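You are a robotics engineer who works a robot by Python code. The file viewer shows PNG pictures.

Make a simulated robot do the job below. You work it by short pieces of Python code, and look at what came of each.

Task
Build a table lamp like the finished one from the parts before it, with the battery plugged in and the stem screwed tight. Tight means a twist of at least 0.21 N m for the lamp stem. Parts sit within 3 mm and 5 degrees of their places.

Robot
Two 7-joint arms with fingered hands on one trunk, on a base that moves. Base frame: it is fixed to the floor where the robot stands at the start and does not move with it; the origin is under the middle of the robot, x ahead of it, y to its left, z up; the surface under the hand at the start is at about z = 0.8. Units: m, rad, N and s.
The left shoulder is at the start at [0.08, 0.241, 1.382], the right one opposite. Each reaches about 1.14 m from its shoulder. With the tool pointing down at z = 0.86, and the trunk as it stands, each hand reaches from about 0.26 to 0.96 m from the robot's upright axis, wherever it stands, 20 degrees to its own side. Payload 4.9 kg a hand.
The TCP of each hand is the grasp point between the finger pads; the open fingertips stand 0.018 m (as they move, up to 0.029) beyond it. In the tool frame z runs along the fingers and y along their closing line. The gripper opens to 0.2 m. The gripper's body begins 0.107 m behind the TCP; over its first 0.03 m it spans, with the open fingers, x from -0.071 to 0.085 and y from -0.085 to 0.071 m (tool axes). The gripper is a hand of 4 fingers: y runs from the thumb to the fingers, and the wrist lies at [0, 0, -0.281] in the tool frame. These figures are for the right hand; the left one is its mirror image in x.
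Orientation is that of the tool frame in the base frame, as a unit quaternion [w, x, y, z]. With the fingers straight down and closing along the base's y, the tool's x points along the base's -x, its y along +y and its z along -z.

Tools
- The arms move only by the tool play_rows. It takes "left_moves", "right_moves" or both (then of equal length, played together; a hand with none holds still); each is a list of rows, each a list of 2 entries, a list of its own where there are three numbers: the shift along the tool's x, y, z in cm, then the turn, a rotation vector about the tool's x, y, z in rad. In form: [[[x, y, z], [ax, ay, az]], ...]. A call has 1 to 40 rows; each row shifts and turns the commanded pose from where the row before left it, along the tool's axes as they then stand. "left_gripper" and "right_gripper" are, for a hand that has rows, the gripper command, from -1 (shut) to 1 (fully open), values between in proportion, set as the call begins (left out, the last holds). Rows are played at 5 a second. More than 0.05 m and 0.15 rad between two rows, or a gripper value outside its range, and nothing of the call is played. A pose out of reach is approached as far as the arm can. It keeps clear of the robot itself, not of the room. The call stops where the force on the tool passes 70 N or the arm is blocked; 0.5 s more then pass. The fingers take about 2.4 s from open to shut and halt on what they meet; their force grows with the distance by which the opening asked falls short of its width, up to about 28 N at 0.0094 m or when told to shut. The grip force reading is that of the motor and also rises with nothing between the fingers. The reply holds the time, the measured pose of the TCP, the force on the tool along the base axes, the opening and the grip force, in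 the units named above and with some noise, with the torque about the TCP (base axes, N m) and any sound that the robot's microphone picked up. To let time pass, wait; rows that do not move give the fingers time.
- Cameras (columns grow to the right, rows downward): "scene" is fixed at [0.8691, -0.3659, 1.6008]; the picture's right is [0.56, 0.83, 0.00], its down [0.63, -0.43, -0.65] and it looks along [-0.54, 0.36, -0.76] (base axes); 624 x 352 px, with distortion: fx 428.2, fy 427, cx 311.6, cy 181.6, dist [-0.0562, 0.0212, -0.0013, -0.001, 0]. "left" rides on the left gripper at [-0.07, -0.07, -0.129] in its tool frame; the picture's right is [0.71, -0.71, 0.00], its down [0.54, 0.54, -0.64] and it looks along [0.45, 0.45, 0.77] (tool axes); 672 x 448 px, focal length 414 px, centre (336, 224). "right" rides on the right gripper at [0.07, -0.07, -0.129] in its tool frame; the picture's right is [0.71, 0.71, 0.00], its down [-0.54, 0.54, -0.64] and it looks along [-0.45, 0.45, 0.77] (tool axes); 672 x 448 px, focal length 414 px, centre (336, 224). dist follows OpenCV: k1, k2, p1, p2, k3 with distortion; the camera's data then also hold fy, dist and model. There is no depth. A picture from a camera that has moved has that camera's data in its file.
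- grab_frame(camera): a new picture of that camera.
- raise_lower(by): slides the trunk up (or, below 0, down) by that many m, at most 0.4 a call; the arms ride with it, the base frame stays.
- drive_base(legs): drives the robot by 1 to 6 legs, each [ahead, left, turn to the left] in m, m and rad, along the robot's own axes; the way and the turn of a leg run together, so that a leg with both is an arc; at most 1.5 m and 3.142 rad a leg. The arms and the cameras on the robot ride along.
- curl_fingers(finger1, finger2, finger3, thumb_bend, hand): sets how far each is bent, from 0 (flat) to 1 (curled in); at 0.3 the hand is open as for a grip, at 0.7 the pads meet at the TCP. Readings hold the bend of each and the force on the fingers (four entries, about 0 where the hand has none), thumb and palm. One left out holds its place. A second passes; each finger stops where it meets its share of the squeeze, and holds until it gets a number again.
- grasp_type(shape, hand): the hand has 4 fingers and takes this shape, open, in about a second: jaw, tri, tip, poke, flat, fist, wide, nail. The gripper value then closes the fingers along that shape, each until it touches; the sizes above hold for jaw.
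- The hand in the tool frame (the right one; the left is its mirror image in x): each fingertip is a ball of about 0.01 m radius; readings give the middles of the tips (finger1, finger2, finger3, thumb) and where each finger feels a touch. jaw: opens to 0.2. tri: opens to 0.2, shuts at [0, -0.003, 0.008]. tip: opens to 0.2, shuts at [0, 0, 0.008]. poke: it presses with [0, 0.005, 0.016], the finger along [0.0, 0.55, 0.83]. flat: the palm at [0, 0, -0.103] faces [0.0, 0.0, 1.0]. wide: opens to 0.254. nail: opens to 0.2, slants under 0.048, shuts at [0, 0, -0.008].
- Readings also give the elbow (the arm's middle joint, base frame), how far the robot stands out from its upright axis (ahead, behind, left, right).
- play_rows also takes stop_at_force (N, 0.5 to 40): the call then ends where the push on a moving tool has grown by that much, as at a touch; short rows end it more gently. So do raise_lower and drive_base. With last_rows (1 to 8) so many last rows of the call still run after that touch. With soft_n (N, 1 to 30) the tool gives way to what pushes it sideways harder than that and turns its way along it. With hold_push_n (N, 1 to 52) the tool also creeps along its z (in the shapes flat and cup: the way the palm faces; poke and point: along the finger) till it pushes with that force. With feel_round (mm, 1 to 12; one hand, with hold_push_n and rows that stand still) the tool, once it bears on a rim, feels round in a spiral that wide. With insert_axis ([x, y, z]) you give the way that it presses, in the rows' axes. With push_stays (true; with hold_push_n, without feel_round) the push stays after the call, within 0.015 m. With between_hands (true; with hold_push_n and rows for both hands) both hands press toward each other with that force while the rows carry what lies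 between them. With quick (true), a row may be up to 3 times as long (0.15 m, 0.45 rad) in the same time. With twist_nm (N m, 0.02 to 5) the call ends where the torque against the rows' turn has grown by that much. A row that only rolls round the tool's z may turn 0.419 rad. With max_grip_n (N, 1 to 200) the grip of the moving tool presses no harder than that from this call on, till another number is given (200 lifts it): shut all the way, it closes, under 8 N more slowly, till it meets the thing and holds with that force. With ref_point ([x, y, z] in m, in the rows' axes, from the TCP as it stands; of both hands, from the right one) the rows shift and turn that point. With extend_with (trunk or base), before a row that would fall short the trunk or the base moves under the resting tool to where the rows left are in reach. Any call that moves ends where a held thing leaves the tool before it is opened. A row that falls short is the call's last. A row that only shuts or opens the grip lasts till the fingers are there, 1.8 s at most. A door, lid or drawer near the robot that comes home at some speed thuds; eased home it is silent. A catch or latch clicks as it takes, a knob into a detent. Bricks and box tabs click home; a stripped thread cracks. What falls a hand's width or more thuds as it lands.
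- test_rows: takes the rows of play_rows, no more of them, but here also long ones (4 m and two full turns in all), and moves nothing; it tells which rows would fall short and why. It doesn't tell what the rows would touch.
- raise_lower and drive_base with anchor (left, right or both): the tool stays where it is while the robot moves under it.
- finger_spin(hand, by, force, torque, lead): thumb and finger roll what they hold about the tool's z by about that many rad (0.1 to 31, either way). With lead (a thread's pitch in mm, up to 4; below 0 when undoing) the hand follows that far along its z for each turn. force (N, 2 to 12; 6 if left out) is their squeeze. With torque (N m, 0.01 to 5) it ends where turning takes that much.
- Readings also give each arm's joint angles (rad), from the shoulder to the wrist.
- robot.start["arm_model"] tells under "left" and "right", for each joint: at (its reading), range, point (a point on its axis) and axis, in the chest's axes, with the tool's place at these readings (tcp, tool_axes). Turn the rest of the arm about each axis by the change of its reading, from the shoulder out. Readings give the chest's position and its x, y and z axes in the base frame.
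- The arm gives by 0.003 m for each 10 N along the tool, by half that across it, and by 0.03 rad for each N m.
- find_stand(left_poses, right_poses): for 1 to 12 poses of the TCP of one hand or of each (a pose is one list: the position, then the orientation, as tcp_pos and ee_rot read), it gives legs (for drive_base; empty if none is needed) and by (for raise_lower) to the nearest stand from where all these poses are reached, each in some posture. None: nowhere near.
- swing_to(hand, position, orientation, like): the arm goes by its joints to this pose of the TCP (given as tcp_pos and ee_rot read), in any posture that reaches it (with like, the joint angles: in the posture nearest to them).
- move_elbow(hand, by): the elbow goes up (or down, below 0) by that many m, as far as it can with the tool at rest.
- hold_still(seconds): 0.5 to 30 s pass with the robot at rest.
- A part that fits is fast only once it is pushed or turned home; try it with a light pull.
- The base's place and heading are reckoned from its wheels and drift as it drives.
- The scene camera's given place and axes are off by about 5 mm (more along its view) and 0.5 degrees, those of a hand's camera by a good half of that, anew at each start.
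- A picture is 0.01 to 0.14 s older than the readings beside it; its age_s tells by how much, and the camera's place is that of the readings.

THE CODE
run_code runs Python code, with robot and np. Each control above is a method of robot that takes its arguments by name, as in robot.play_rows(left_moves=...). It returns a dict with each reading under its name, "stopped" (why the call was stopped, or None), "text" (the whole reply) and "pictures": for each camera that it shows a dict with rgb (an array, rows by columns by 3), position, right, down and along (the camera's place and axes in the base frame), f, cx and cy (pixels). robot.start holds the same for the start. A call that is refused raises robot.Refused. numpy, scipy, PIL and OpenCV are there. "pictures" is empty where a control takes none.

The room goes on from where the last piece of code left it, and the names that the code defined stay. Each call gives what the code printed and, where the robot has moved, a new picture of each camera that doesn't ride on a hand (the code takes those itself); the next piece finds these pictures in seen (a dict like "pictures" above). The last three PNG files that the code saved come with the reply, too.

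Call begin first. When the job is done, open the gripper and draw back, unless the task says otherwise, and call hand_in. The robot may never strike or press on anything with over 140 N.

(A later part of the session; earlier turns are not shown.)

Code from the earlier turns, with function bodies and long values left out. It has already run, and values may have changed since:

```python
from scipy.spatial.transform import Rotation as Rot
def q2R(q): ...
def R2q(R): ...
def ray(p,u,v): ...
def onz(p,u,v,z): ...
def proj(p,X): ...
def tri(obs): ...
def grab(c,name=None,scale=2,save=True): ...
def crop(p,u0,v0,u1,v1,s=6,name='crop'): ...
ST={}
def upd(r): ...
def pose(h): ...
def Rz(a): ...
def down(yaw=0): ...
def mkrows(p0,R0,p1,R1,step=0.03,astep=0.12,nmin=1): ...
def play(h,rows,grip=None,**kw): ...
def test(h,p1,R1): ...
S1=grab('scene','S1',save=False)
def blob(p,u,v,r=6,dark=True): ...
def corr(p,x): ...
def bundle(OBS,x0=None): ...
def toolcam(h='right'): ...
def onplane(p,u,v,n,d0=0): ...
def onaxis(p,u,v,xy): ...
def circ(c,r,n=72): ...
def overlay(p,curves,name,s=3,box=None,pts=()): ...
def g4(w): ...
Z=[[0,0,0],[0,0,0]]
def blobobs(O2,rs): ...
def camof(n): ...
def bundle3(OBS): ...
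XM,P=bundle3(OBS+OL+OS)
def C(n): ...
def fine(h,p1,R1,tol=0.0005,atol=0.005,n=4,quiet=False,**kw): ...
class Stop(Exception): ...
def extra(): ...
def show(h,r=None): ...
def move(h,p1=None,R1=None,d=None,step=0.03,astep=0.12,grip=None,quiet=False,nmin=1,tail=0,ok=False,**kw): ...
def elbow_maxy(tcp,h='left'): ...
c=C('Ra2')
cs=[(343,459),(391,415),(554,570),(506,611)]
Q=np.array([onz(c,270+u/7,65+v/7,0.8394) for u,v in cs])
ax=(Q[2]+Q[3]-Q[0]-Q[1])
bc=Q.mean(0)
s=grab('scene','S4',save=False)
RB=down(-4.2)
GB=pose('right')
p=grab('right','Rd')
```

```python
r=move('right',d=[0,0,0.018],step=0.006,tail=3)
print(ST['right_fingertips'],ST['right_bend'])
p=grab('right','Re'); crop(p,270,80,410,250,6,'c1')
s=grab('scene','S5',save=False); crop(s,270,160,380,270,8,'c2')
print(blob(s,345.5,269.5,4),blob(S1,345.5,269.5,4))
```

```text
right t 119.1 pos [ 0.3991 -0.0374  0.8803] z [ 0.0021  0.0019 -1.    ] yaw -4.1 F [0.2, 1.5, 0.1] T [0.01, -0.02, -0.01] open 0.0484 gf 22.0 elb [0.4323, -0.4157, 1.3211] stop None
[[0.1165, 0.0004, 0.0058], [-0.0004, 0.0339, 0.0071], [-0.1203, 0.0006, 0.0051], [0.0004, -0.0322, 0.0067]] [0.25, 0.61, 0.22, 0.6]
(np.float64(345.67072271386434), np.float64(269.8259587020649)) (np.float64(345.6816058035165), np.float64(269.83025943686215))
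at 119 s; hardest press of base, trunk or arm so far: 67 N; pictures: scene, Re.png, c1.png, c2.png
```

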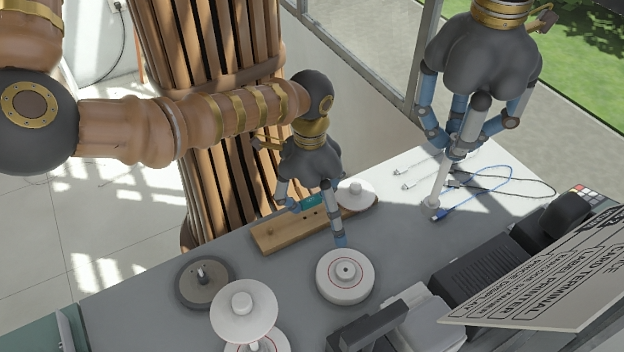

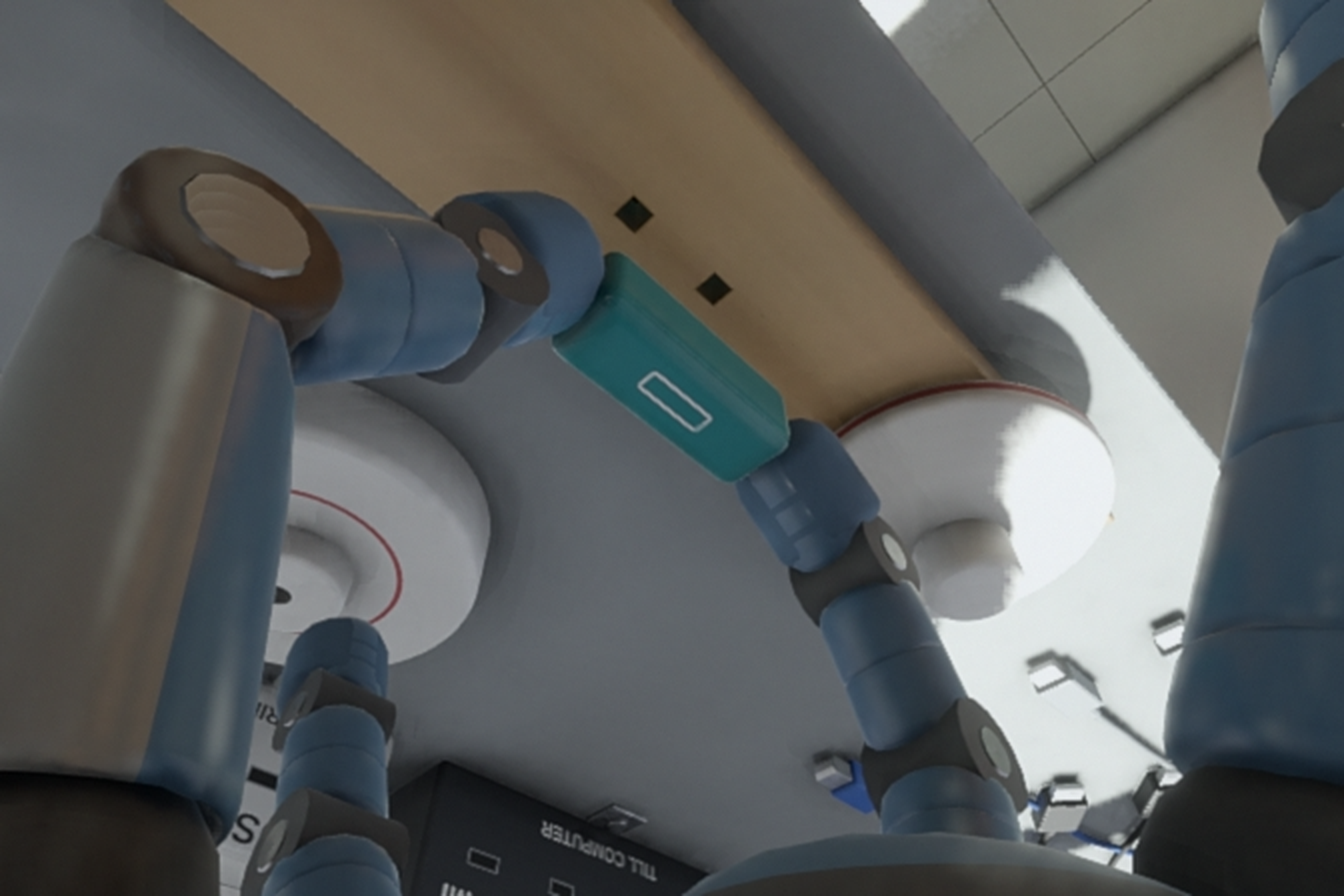

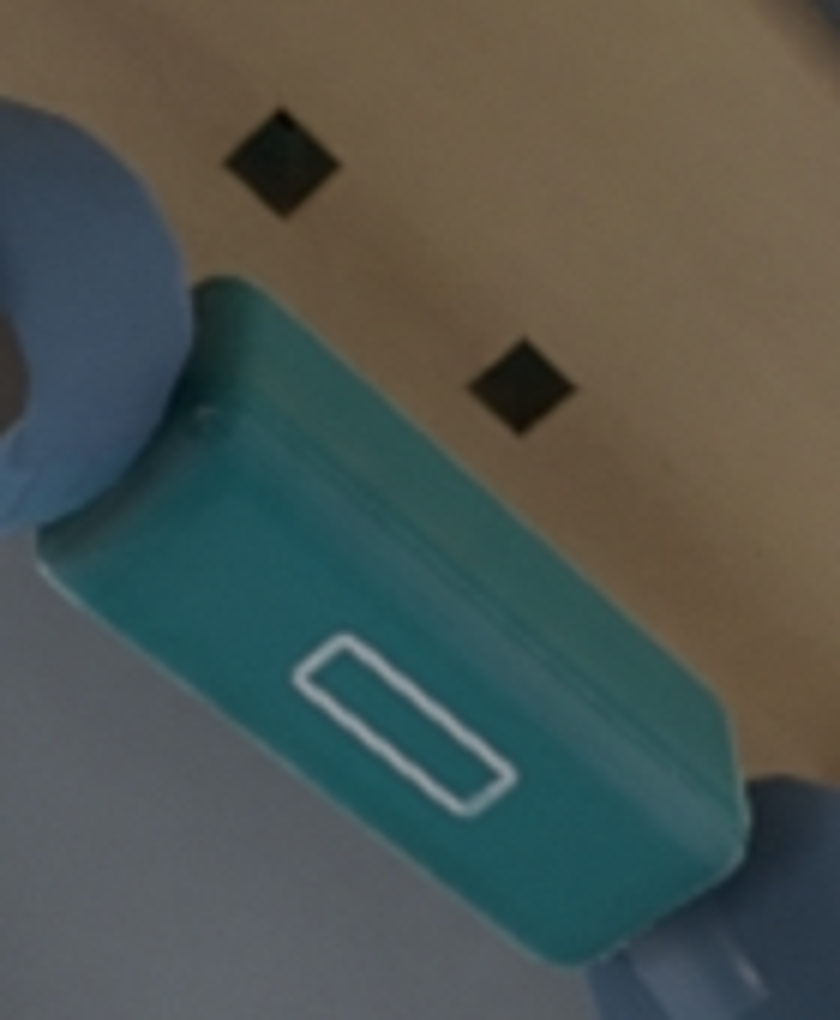

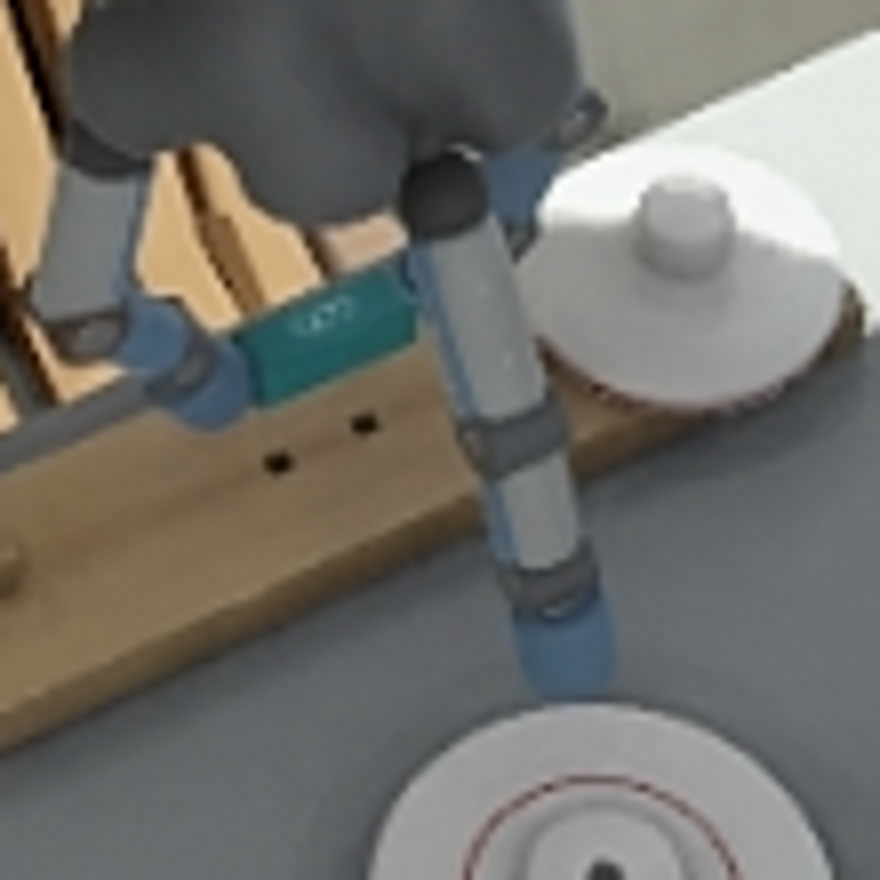

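```python
c=C('Re'); pR,RR=pose('right')
H=np.array([onz(c,270+u/6,80+v/6,0.8205) for u,v in [(283,162),(523,387)]]);print('tray holes',H,H.mean(0),np.linalg.norm(H[1]-H[0]),np.degrees(np.arctan2(-(H[1]-H[0])[0],(H[1]-H[0])[1])))
print('in tool at grip',(H-GB[0])@GB[1])
zt=0.8400+(pR[2]-GB[0][2])
Q=np.array([onz(c,270+u/6,80+v/6,zt) for u,v in [(296,678),(345,635),(515,776),(467,814)]]);Qt=(Q-pR)@RR;print(Qt,Qt.mean(0))
ax=(Q[2]+Q[3]-Q[0]-Q[1]);print('yaw',np.degrees(np.arctan2(-ax[0],ax[1])))
move('right',d=[0,0,0.04],step=0.02,quiet=True)
move('right',[0.380,-0.3045,0.92],down(-3.3),step=0.025,tail=2)
move('right',[0.380,-0.3045,0.876],down(-3.3),step=0.008,stop_at_force=4,tail=3)
print(ST['right_fingertips'])
p=grab('right','Rf'); crop(p,270,80,410,250,6,'c1')
```

```text
tray holes [[ 0.3993 -0.0522  0.8205]
 [ 0.4016 -0.0243  0.8205]] [ 0.4005 -0.0382  0.8205] 0.028055848303845922 -4.609800157268799
in tool at grip [[-0.0011 -0.0157  0.0196]
 [-0.0014  0.0123  0.0196]]
[[-0.0042 -0.0081  0.0001]
 [ 0.0004 -0.0082  0.0001]
 [ 0.0002  0.0072  0.0001]
 [-0.0042  0.0073  0.0001]] [-0.0019 -0.0004  0.0001]
yaw -4.42034050411847
right t 123.1 pos [ 0.3804 -0.3059  0.9184] z [-0.004  -0.0019 -1.    ] yaw -2.9 F [1.1, 0.4, -0.3] T [-0.04, 0.0, 0.02] open 0.0484 gf 21.5 elb [0.2832, -0.6325, 1.442] stop None
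right t 125.5 pos [ 0.3804 -0.3057  0.8778] z [ 0.0019 -0.0021 -1.    ] yaw -3.6 F [0.5, -0.9, -0.2] T [0.0, -0.03, 0.01] open 0.0484 gf 22.3 elb [0.2786, -0.6242, 1.4066] stop None
[[0.1165, 0.0004, 0.0058], [-0.0004, 0.0339, 0.0071], [-0.1203, 0.0006, 0.0051], [0.0004, -0.0322, 0.0067]]
at 126 s; hardest press of base, trunk or arm so far: 67 N; pictures: scene, Rf.png, c1.png
```

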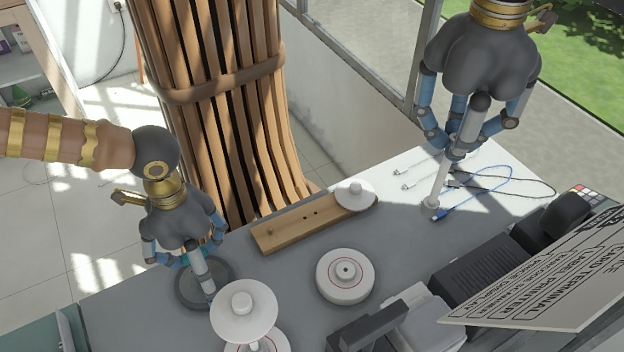

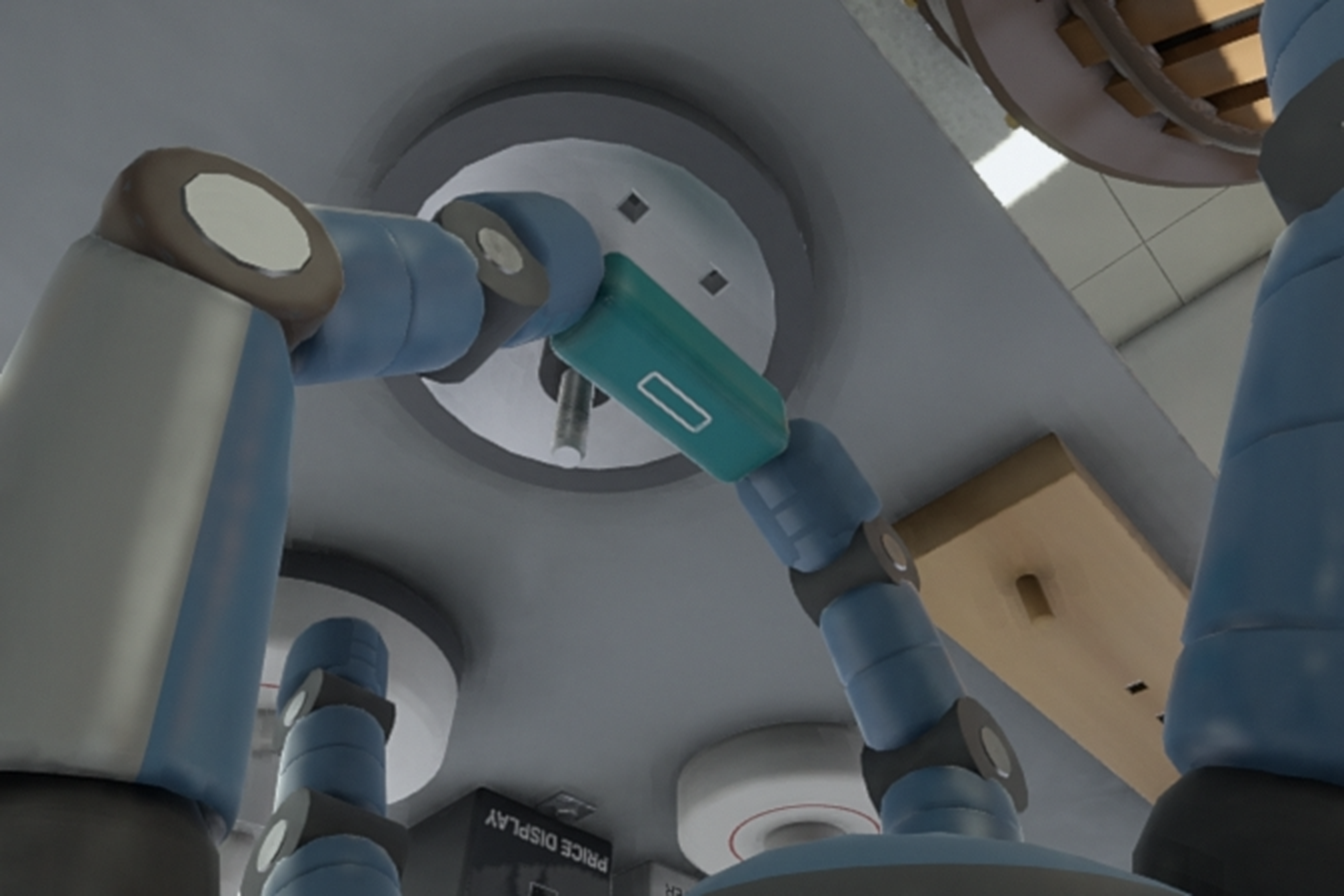

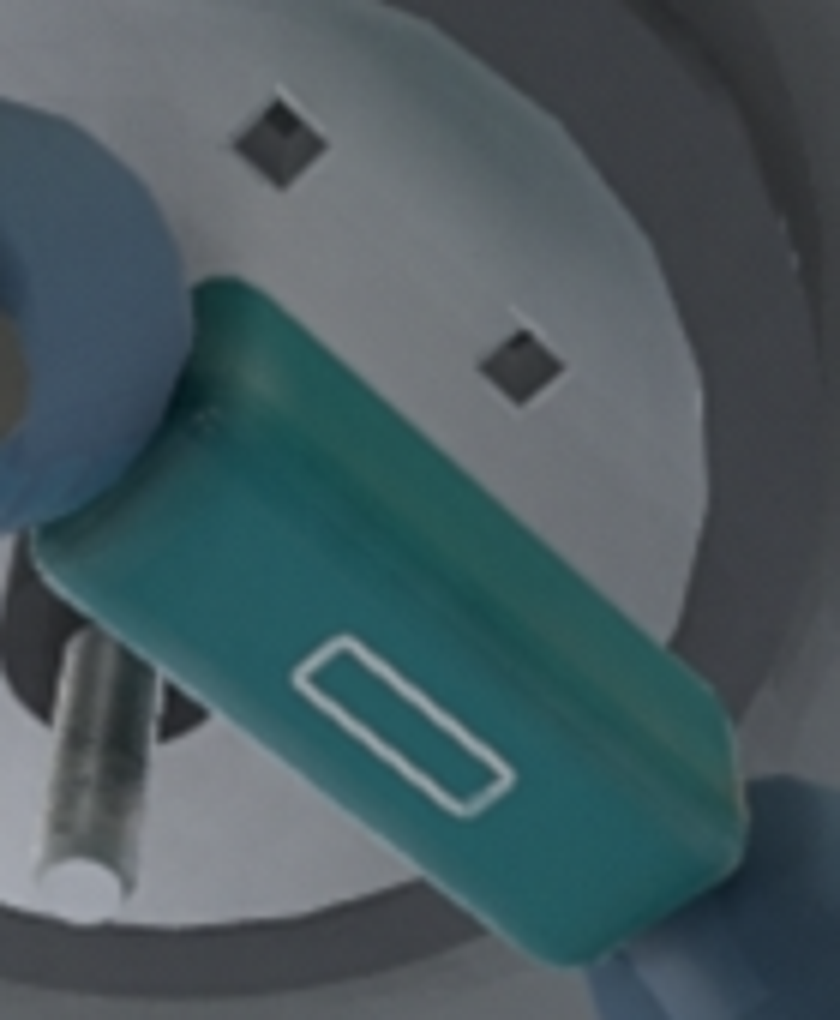

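```python
c=C('Rf'); pR,RR=pose('right')
H=np.array([onz(c,270+u/6,80+v/6,0.8166) for u,v in [(280,141),(521,363)]]);hy=np.degrees(np.arctan2(-(H[1]-H[0])[0],(H[1]-H[0])[1]))
print('sockets',H,H.mean(0),np.linalg.norm(H[1]-H[0]),hy)
print('stud',onz(c,270+80/6,80+890/6,0.8687))
pin=np.array([-0.0016,-0.0008,0.0196]); RI=down(hy+0.4)
TI=H.mean(0)-RI@pin; print(TI)
move('right',TI+[0,0,0.024],RI,step=0.004,tail=3)
p=grab('right','Rg'); crop(p,270,80,410,250,6,'c1')
```

```text
sockets [[ 0.3796 -0.319   0.8166]
 [ 0.3812 -0.291   0.8166]] [ 0.3804 -0.305   0.8166] 0.02806213927644458 -3.217034759067871
stud [ 0.414  -0.3066  0.8687]
[ 0.3788 -0.3042  0.8362]
right t 127.2 pos [ 0.3771 -0.3016  0.8598] z [ 0.002  -0.0001 -1.    ] yaw -3.0 F [-1.1, 0.1, -0.6] T [-0.01, -0.02, -0.01] open 0.0484 gf 21.5 elb [0.2584, -0.6226, 1.3786] stop None
at 127 s; hardest press of base, trunk or arm so far: 67 N; pictures: scene, Rg.png, c1.png
```

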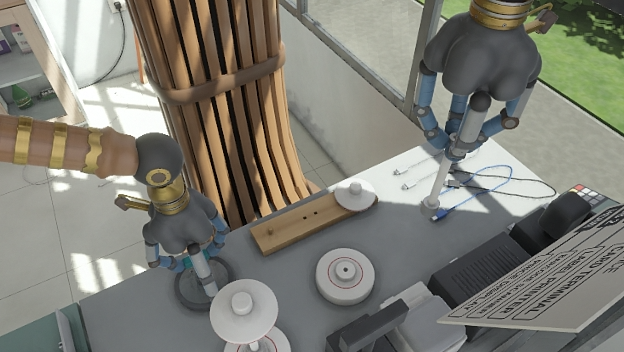

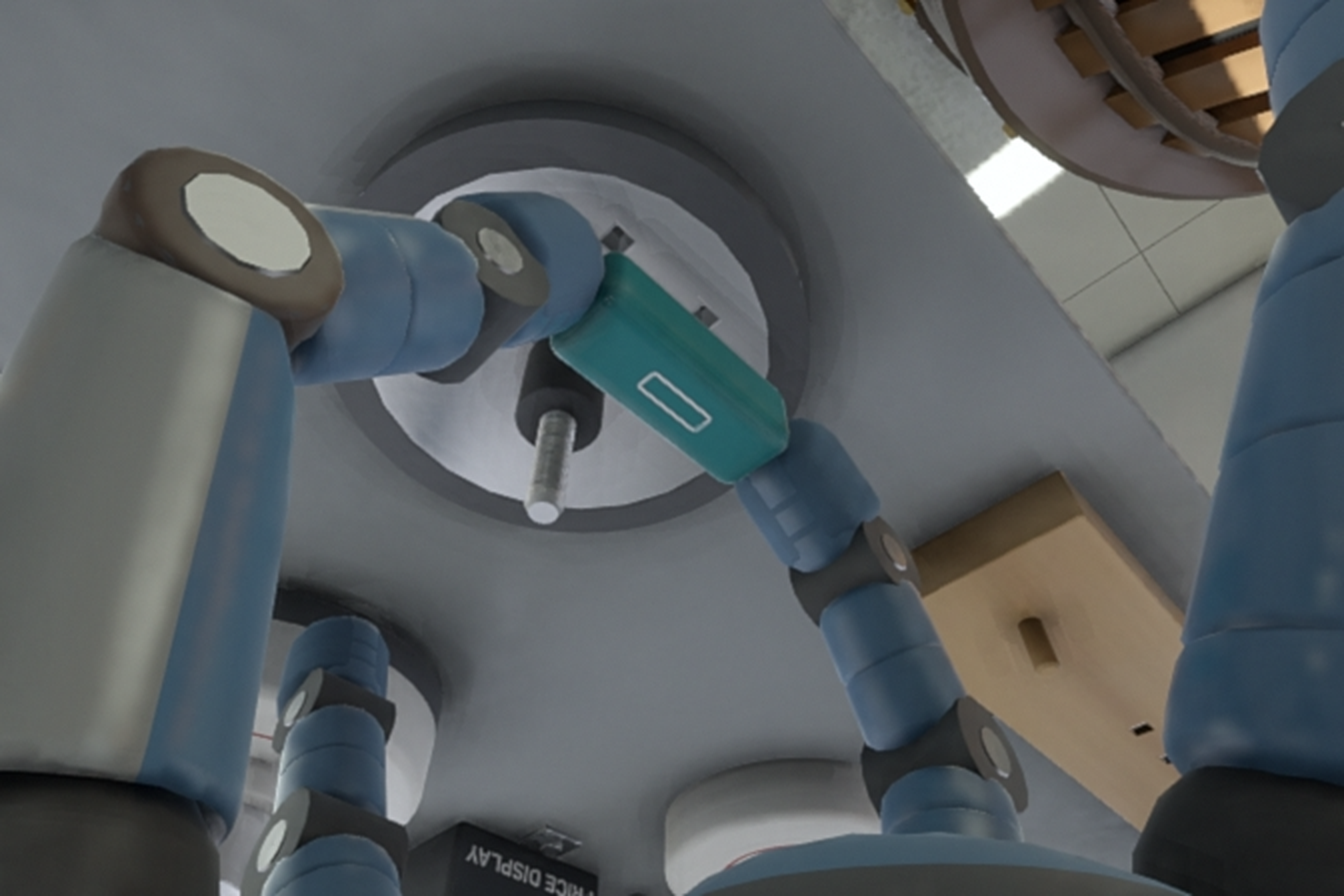

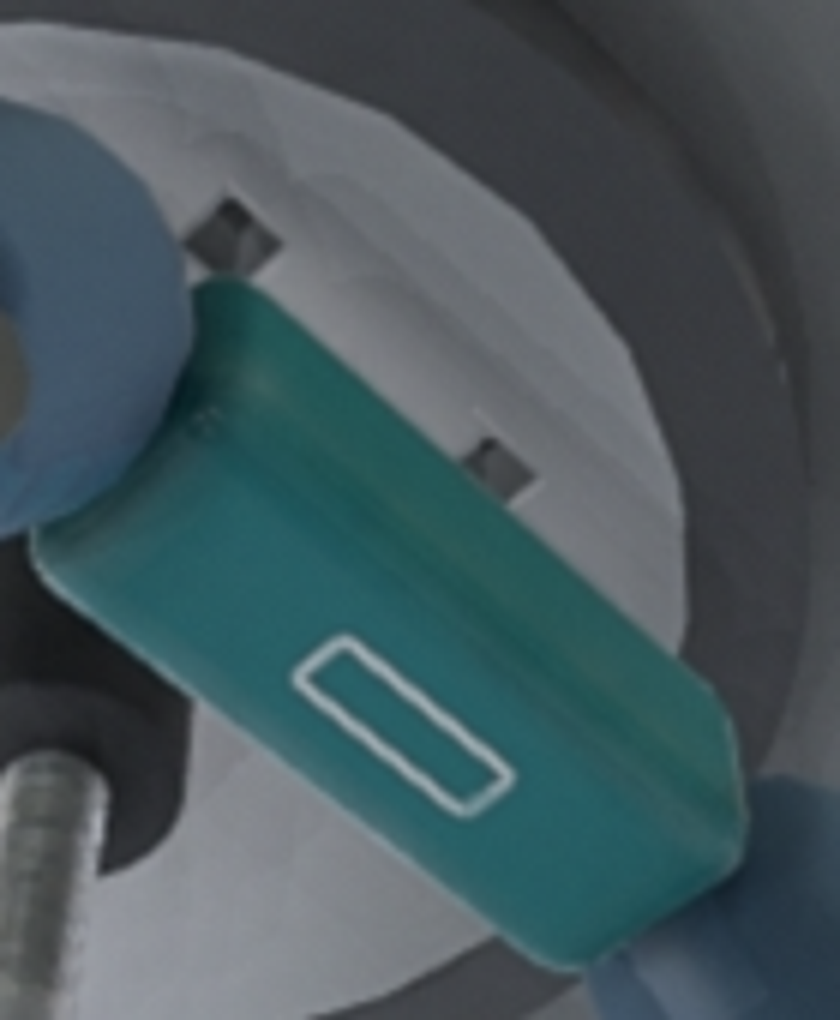

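```python
c=C('Rg')
H2=np.array([onz(c,270+u/6,80+v/6,0.8166) for u,v in [(232,239),(488,469)]]);print(H2,H2.mean(0), onz(c,543/2,512/2,0.8687))
def fine(h,p1,R1,tol=0.0005,atol=0.005,n=6,gain=0.6,verbose=True,**kw):
    p1=np.array(p1)
    for i in range(n):
        p,R=pose(h); e=p1-p; rv=Rot.from_matrix(R.T@R1).as_rotvec()
        if verbose: print('   err mm',np.round(e*1000,1),np.round(rv,3))
        if np.linalg.norm(e[:2])<tol and abs(e[2])<0.0012 and np.linalg.norm(rv)<atol: break
        r=move(h,p+gain*e,R@Rot.from_rotvec(gain*rv).as_matrix(),step=0.003,astep=0.03,tail=2,quiet=True,**kw)
    show(h)
move('right',[0.378,-0.303,0.851],RI,step=0.003,tail=2,stop_at_force=3)
fine('right',[TI[0],TI[1],0.851],RI)
```

```text
[[ 0.3784 -0.319   0.8166]
 [ 0.38   -0.2914  0.8166]] [ 0.3792 -0.3052  0.8166] [ 0.4121 -0.3069  0.8687]
right t 128.4 pos [ 0.3791 -0.3038  0.8514] z [ 0.     0.002 -1.   ] yaw -2.5 F [0.3, 0.8, -0.9] T [0.0, -0.01, 0.03] open 0.0484 gf 21.3 elb [0.2594, -0.6202, 1.3764] stop None
   err mm [-0.3 -0.4 -0.4] [ 0.002 -0.     0.005]
   err mm [-0.1  0.  -1. ] [-0.    -0.006 -0.001]
   err mm [-0.1  0.2 -1. ] [-0.002 -0.006 -0.001]
   err mm [-0.1 -0.6 -0.6] [-0.004  0.002 -0.001]
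   err mm [ 0.4 -1.7  2.1] [ 0.004  0.006 -0.001]
   err mm [ 0.   0.2 -0.7] [-0.    -0.002 -0.001]
right t 132.2 pos [ 0.3788 -0.3044  0.8517] z [-0.002  0.    -1.   ] yaw -2.9 F [-0.3, -0.4, -1.0] T [0.03, 0.02, 0.01] open 0.0484 gf 22.0 elb [0.2616, -0.6233, 1.3762] stop None
at 132 s; hardest press of base, trunk or arm so far: 67 N; pictures: scene
```

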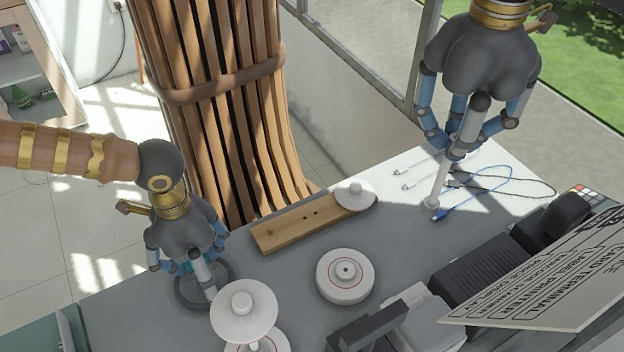

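```python
r=play('right',[[[0,0,0.15],[0,0,0]]]*11,stop_at_force=3); show('right')
print(ST['right_finger forces'],ST.get('right_touch'))
p=grab('right','Rh')
```

```text
right t 134.3 pos [ 0.3795 -0.3064  0.8413] z [-0.004   0.0001 -1.    ] yaw -2.9 F [-1.5, 0.6, -1.5] T [0.07, 0.02, -0.05] open 0.0485 gf 21.9 elb [0.2593, -0.6193, 1.369] stop stopped in row 8 (right hand): the force on the tool changed by as much as was asked; the commanded pose now lies on the row's line, as far along as the tool got
   >> stopped in row 8 (right hand): the force on the tool changed by as much as was asked; the commanded pose now lies on the row's line, as far along as the tool got
[0.0, 20.6, 0.1, 0.0, 20.0, 0.0] [None, [0.0005, 0.0266, 0.007], None, [0.0002, -0.0241, 0.0075]]
at 134 s; hardest press of base, trunk or arm so far: 67 N; pictures: scene, Rh.png
```

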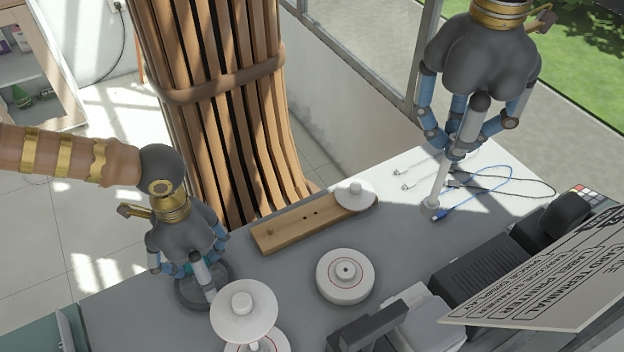

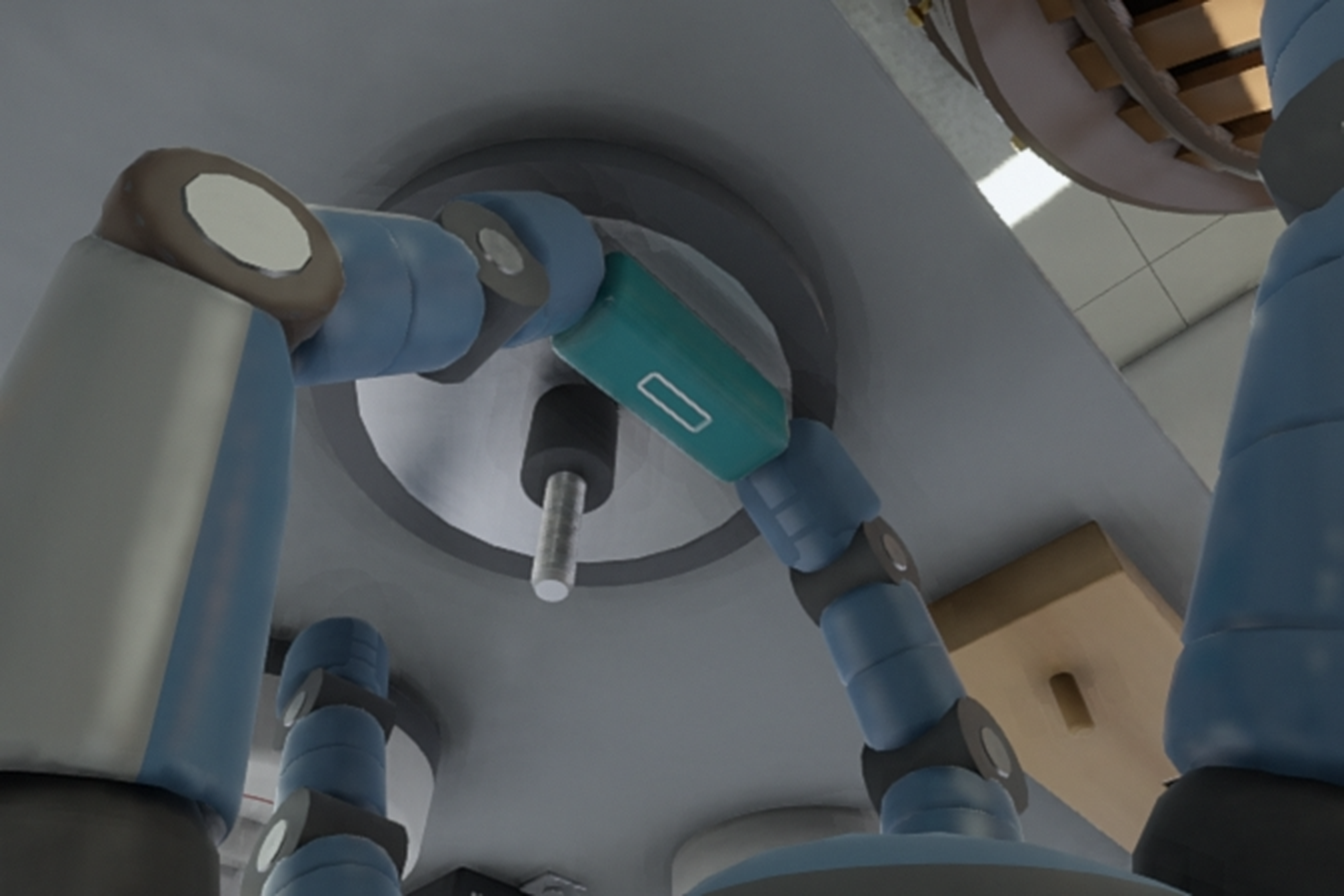

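```python
r=upd(robot.hold_still(seconds=1.0)); show('right'); print(ST.get('right_mean force'))
p=grab('right','Rh',save=False); c=C('Rh'); crop(p,240,170,410,320,6,'c1')
u,v=blob(p,552/2,590/2,r=8,dark=False); print(u*2,v*2)
stud=onz(c,552/2,590/2,0.8687); print('stud',stud,'sock',stud[:2]+[-0.0329,0.0018])
pR,RR=pose('right'); print('pins',pR+RR@pin)
```

```text
right t 135.3 pos [ 0.3795 -0.3064  0.8413] z [-0.004   0.0001 -1.    ] yaw -2.9 F [-1.5, 1.0, -1.1] T [0.01, 0.03, -0.03] open 0.0485 gf 21.4 elb [0.2593, -0.6193, 1.369] stop None
[-0.62, 0.63, -1.55]
551.1711819948797 590.4812079734805
stud [ 0.4127 -0.3071  0.8687] sock [ 0.3798 -0.3053]
pins [ 0.381  -0.3073  0.8217]
at 135 s; hardest press of base, trunk or arm so far: 67 N; pictures: scene, c1.png
```

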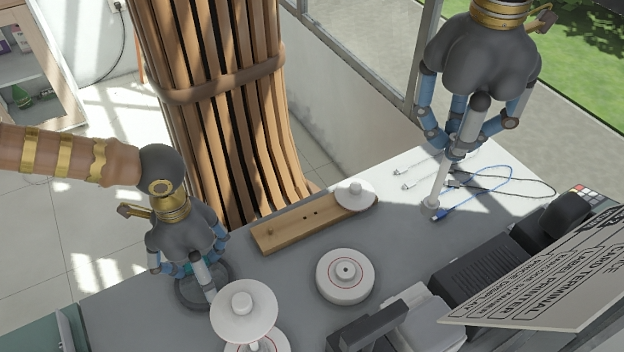

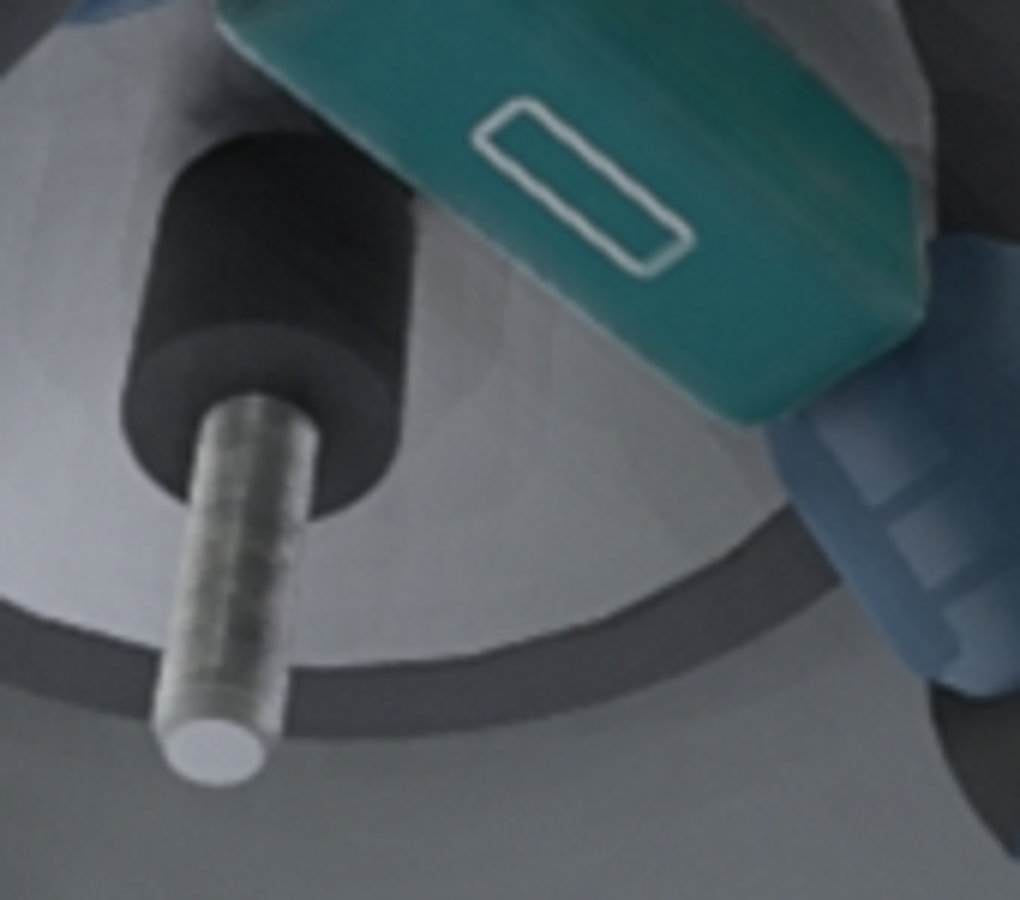

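```python
move('right',d=[-0.0007,0.0012,0],tail=3); print(ST.get('right_mean force'))
r=play('right',[Z]*8,hold_push_n=6); show('right'); print(ST.get('right_mean force'),ST['right_finger forces'],ST.get('right_touch'))
p=grab('right','Ri')
```

```text
right t 136.7 pos [ 0.3785 -0.3043  0.842 ] z [-0.002  -0.0019 -1.    ] yaw -2.9 F [-0.2, -3.0, 0.4] T [-0.07, 0.02, 0.01] open 0.0485 gf 22.4 elb [0.2623, -0.6175, 1.3704] stop None
[-0.72, -1.27, -0.72]
right t 138.5 pos [ 0.3784 -0.3047  0.8409] z [-0.0001 -0.004  -1.    ] yaw -2.9 F [-0.8, -3.3, 5.2] T [-0.08, 0.05, -0.04] open 0.0485 gf 21.7 elb [0.2647, -0.6208, 1.3656] stop None
[-0.64, -3.44, 4.1] [0.0, 19.4, 0.0, 0.0, 23.1, 0.0] [None, [0.0001, 0.026, 0.0069], None, [0.0001, -0.0255, 0.008]]
at 139 s; hardest press of base, trunk or arm so far: 67 N; pictures: scene, Ri.png
```

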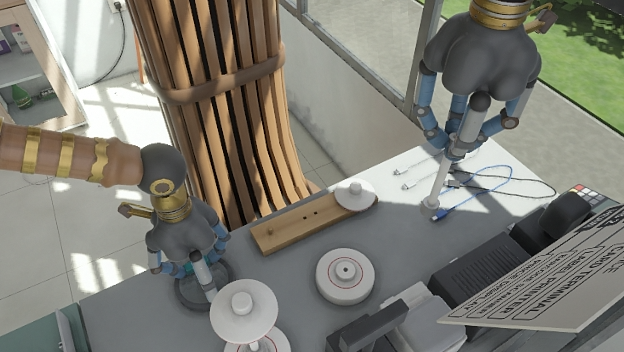

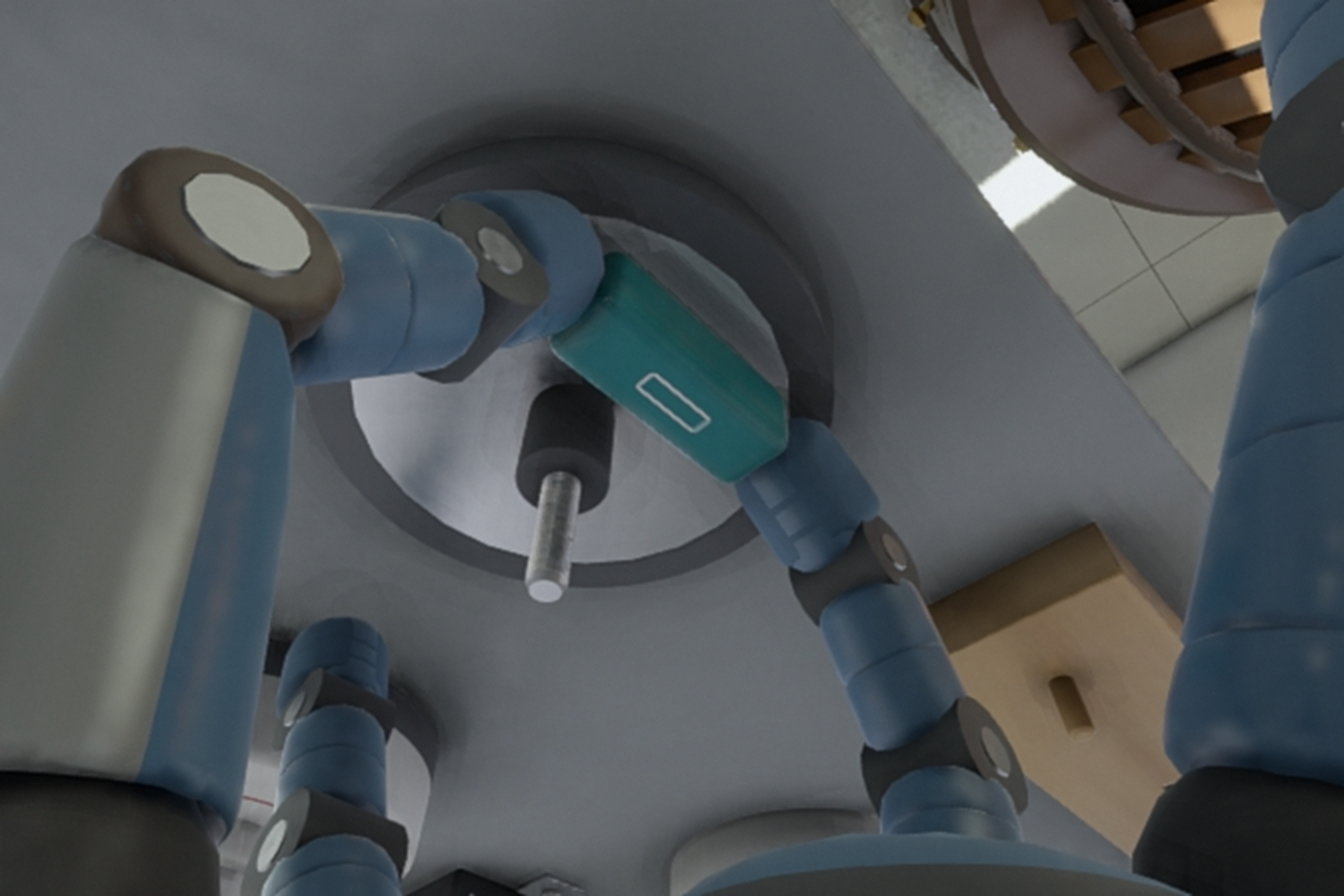

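```python
play('right',[[[0,-0.07,0],[0,0,0]],Z,Z]); show('right')
r=play('right',[Z]*12,hold_push_n=12); show('right'); print(ST.get('right_mean force'),ST['right_finger forces'],ST.get('right_touch'))
p=grab('right','Rj')
```

```text
right t 139.2 pos [ 0.378  -0.3048  0.8408] z [-0.0001 -0.004  -1.    ] yaw -2.9 F [-0.7, -2.0, 5.0] T [-0.05, -0.06, -0.02] open 0.0485 gf 22.1 elb [0.26, -0.6195, 1.3668] stop None
right t 141.8 pos [ 0.3782 -0.3047  0.8347] z [ 0.0019 -0.004  -1.    ] yaw -2.9 F [-0.6, -2.7, 10.7] T [-0.04, 0.01, -0.04] open 0.0486 gf 21.7 elb [0.2607, -0.6161, 1.3664] stop None
   >> heard: snap
[0.19, -1.77, 7.77] [0.1, 21.9, 0.0, 0.1, 24.0, 0.1] [None, [0.0002, 0.026, 0.0072], None, [0.0001, -0.0258, 0.0079]]
at 142 s; hardest press of base, trunk or arm so far: 67 N; pictures: scene, Rj.png
```

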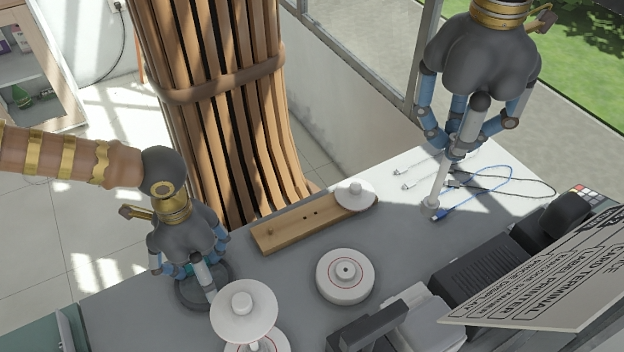

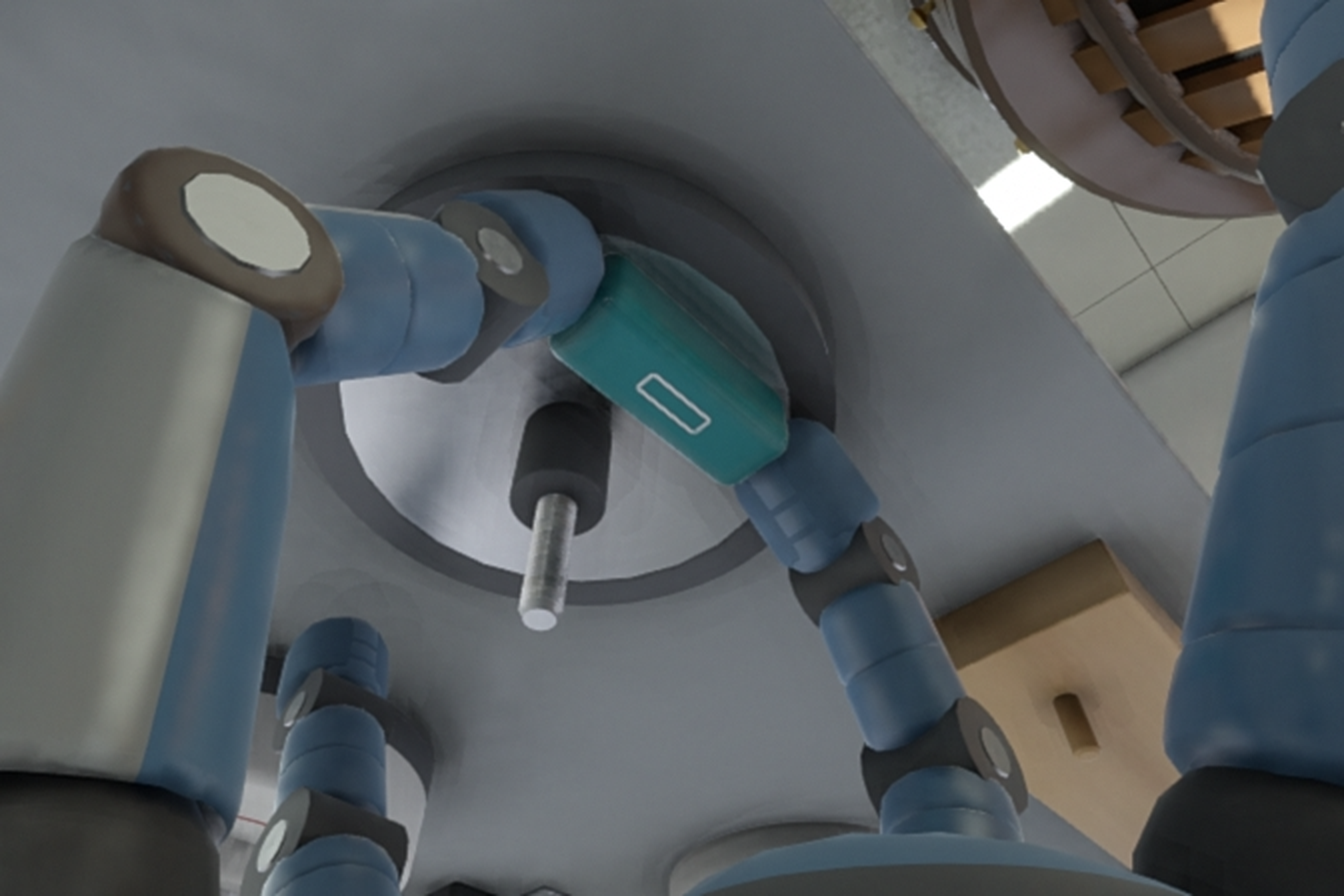

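```python
for i in range(4):
    play('right',[[[0,0,-0.1],[0,0,0]],Z,Z,Z]); print(ST['right_tcp_pos'],ST.get('right_mean force')); extra()
    if ST['right_mean force'][2]<-1.8: break
play('right',[[[0,0,0.08],[0,0,0]],Z]); 
r=play('right',[Z]*6,g4(0.068)); show('right'); print(ST['right_fingertips'])
```

```text
[0.3783, -0.3046, 0.8349] [-1.05, -2.64, 8.02]
[0.3783, -0.3046, 0.8349] [-0.8, -3.26, 7.74]
[0.3783, -0.3046, 0.8351] [-0.64, -3.1, 4.85]
[0.3781, -0.3046, 0.8352] [0.27, -2.2, 1.92]
right t 148.5 pos [ 0.3787 -0.305   0.8344] z [-0.    -0.002 -1.   ] yaw -2.9 F [0.4, 0.1, 0.2] T [-0.02, 0.01, -0.01] open 0.0678 gf 0.0 elb [0.2604, -0.6187, 1.3651] stop None
[[0.1463, -0.0005, -0.0135], [0.0001, 0.0436, 0.0078], [-0.1467, 0.0, -0.0131], [-0.0005, -0.0443, 0.0085]]
at 149 s; hardest press of base, trunk or arm so far: 67 N; pictures: scene
```

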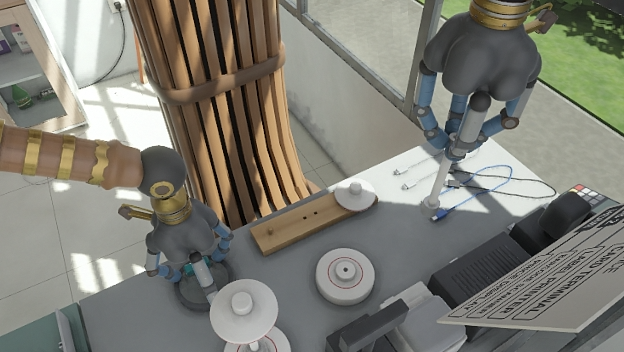

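```python
move('right',d=[0,0,0.03],step=0.008,stop_at_force=5,quiet=True)
move('right',d=[0,0,0.05],step=0.02,tail=3)
p=grab('right','Rk')
c=C('Rk'); crop(p,230,60,420,230,5,'c1')
```

```text
right t 151.6 pos [ 0.3781 -0.3028  0.9134] z [-0.    -0.002 -1.   ] yaw -2.9 F [0.6, 0.9, 0.2] T [0.02, 0.01, 0.01] open 0.0678 gf 0.0 elb [0.2585, -0.638, 1.4163] stop None
at 152 s; hardest press of base, trunk or arm so far: 67 N; pictures: scene, Rk.png, c1.png
```

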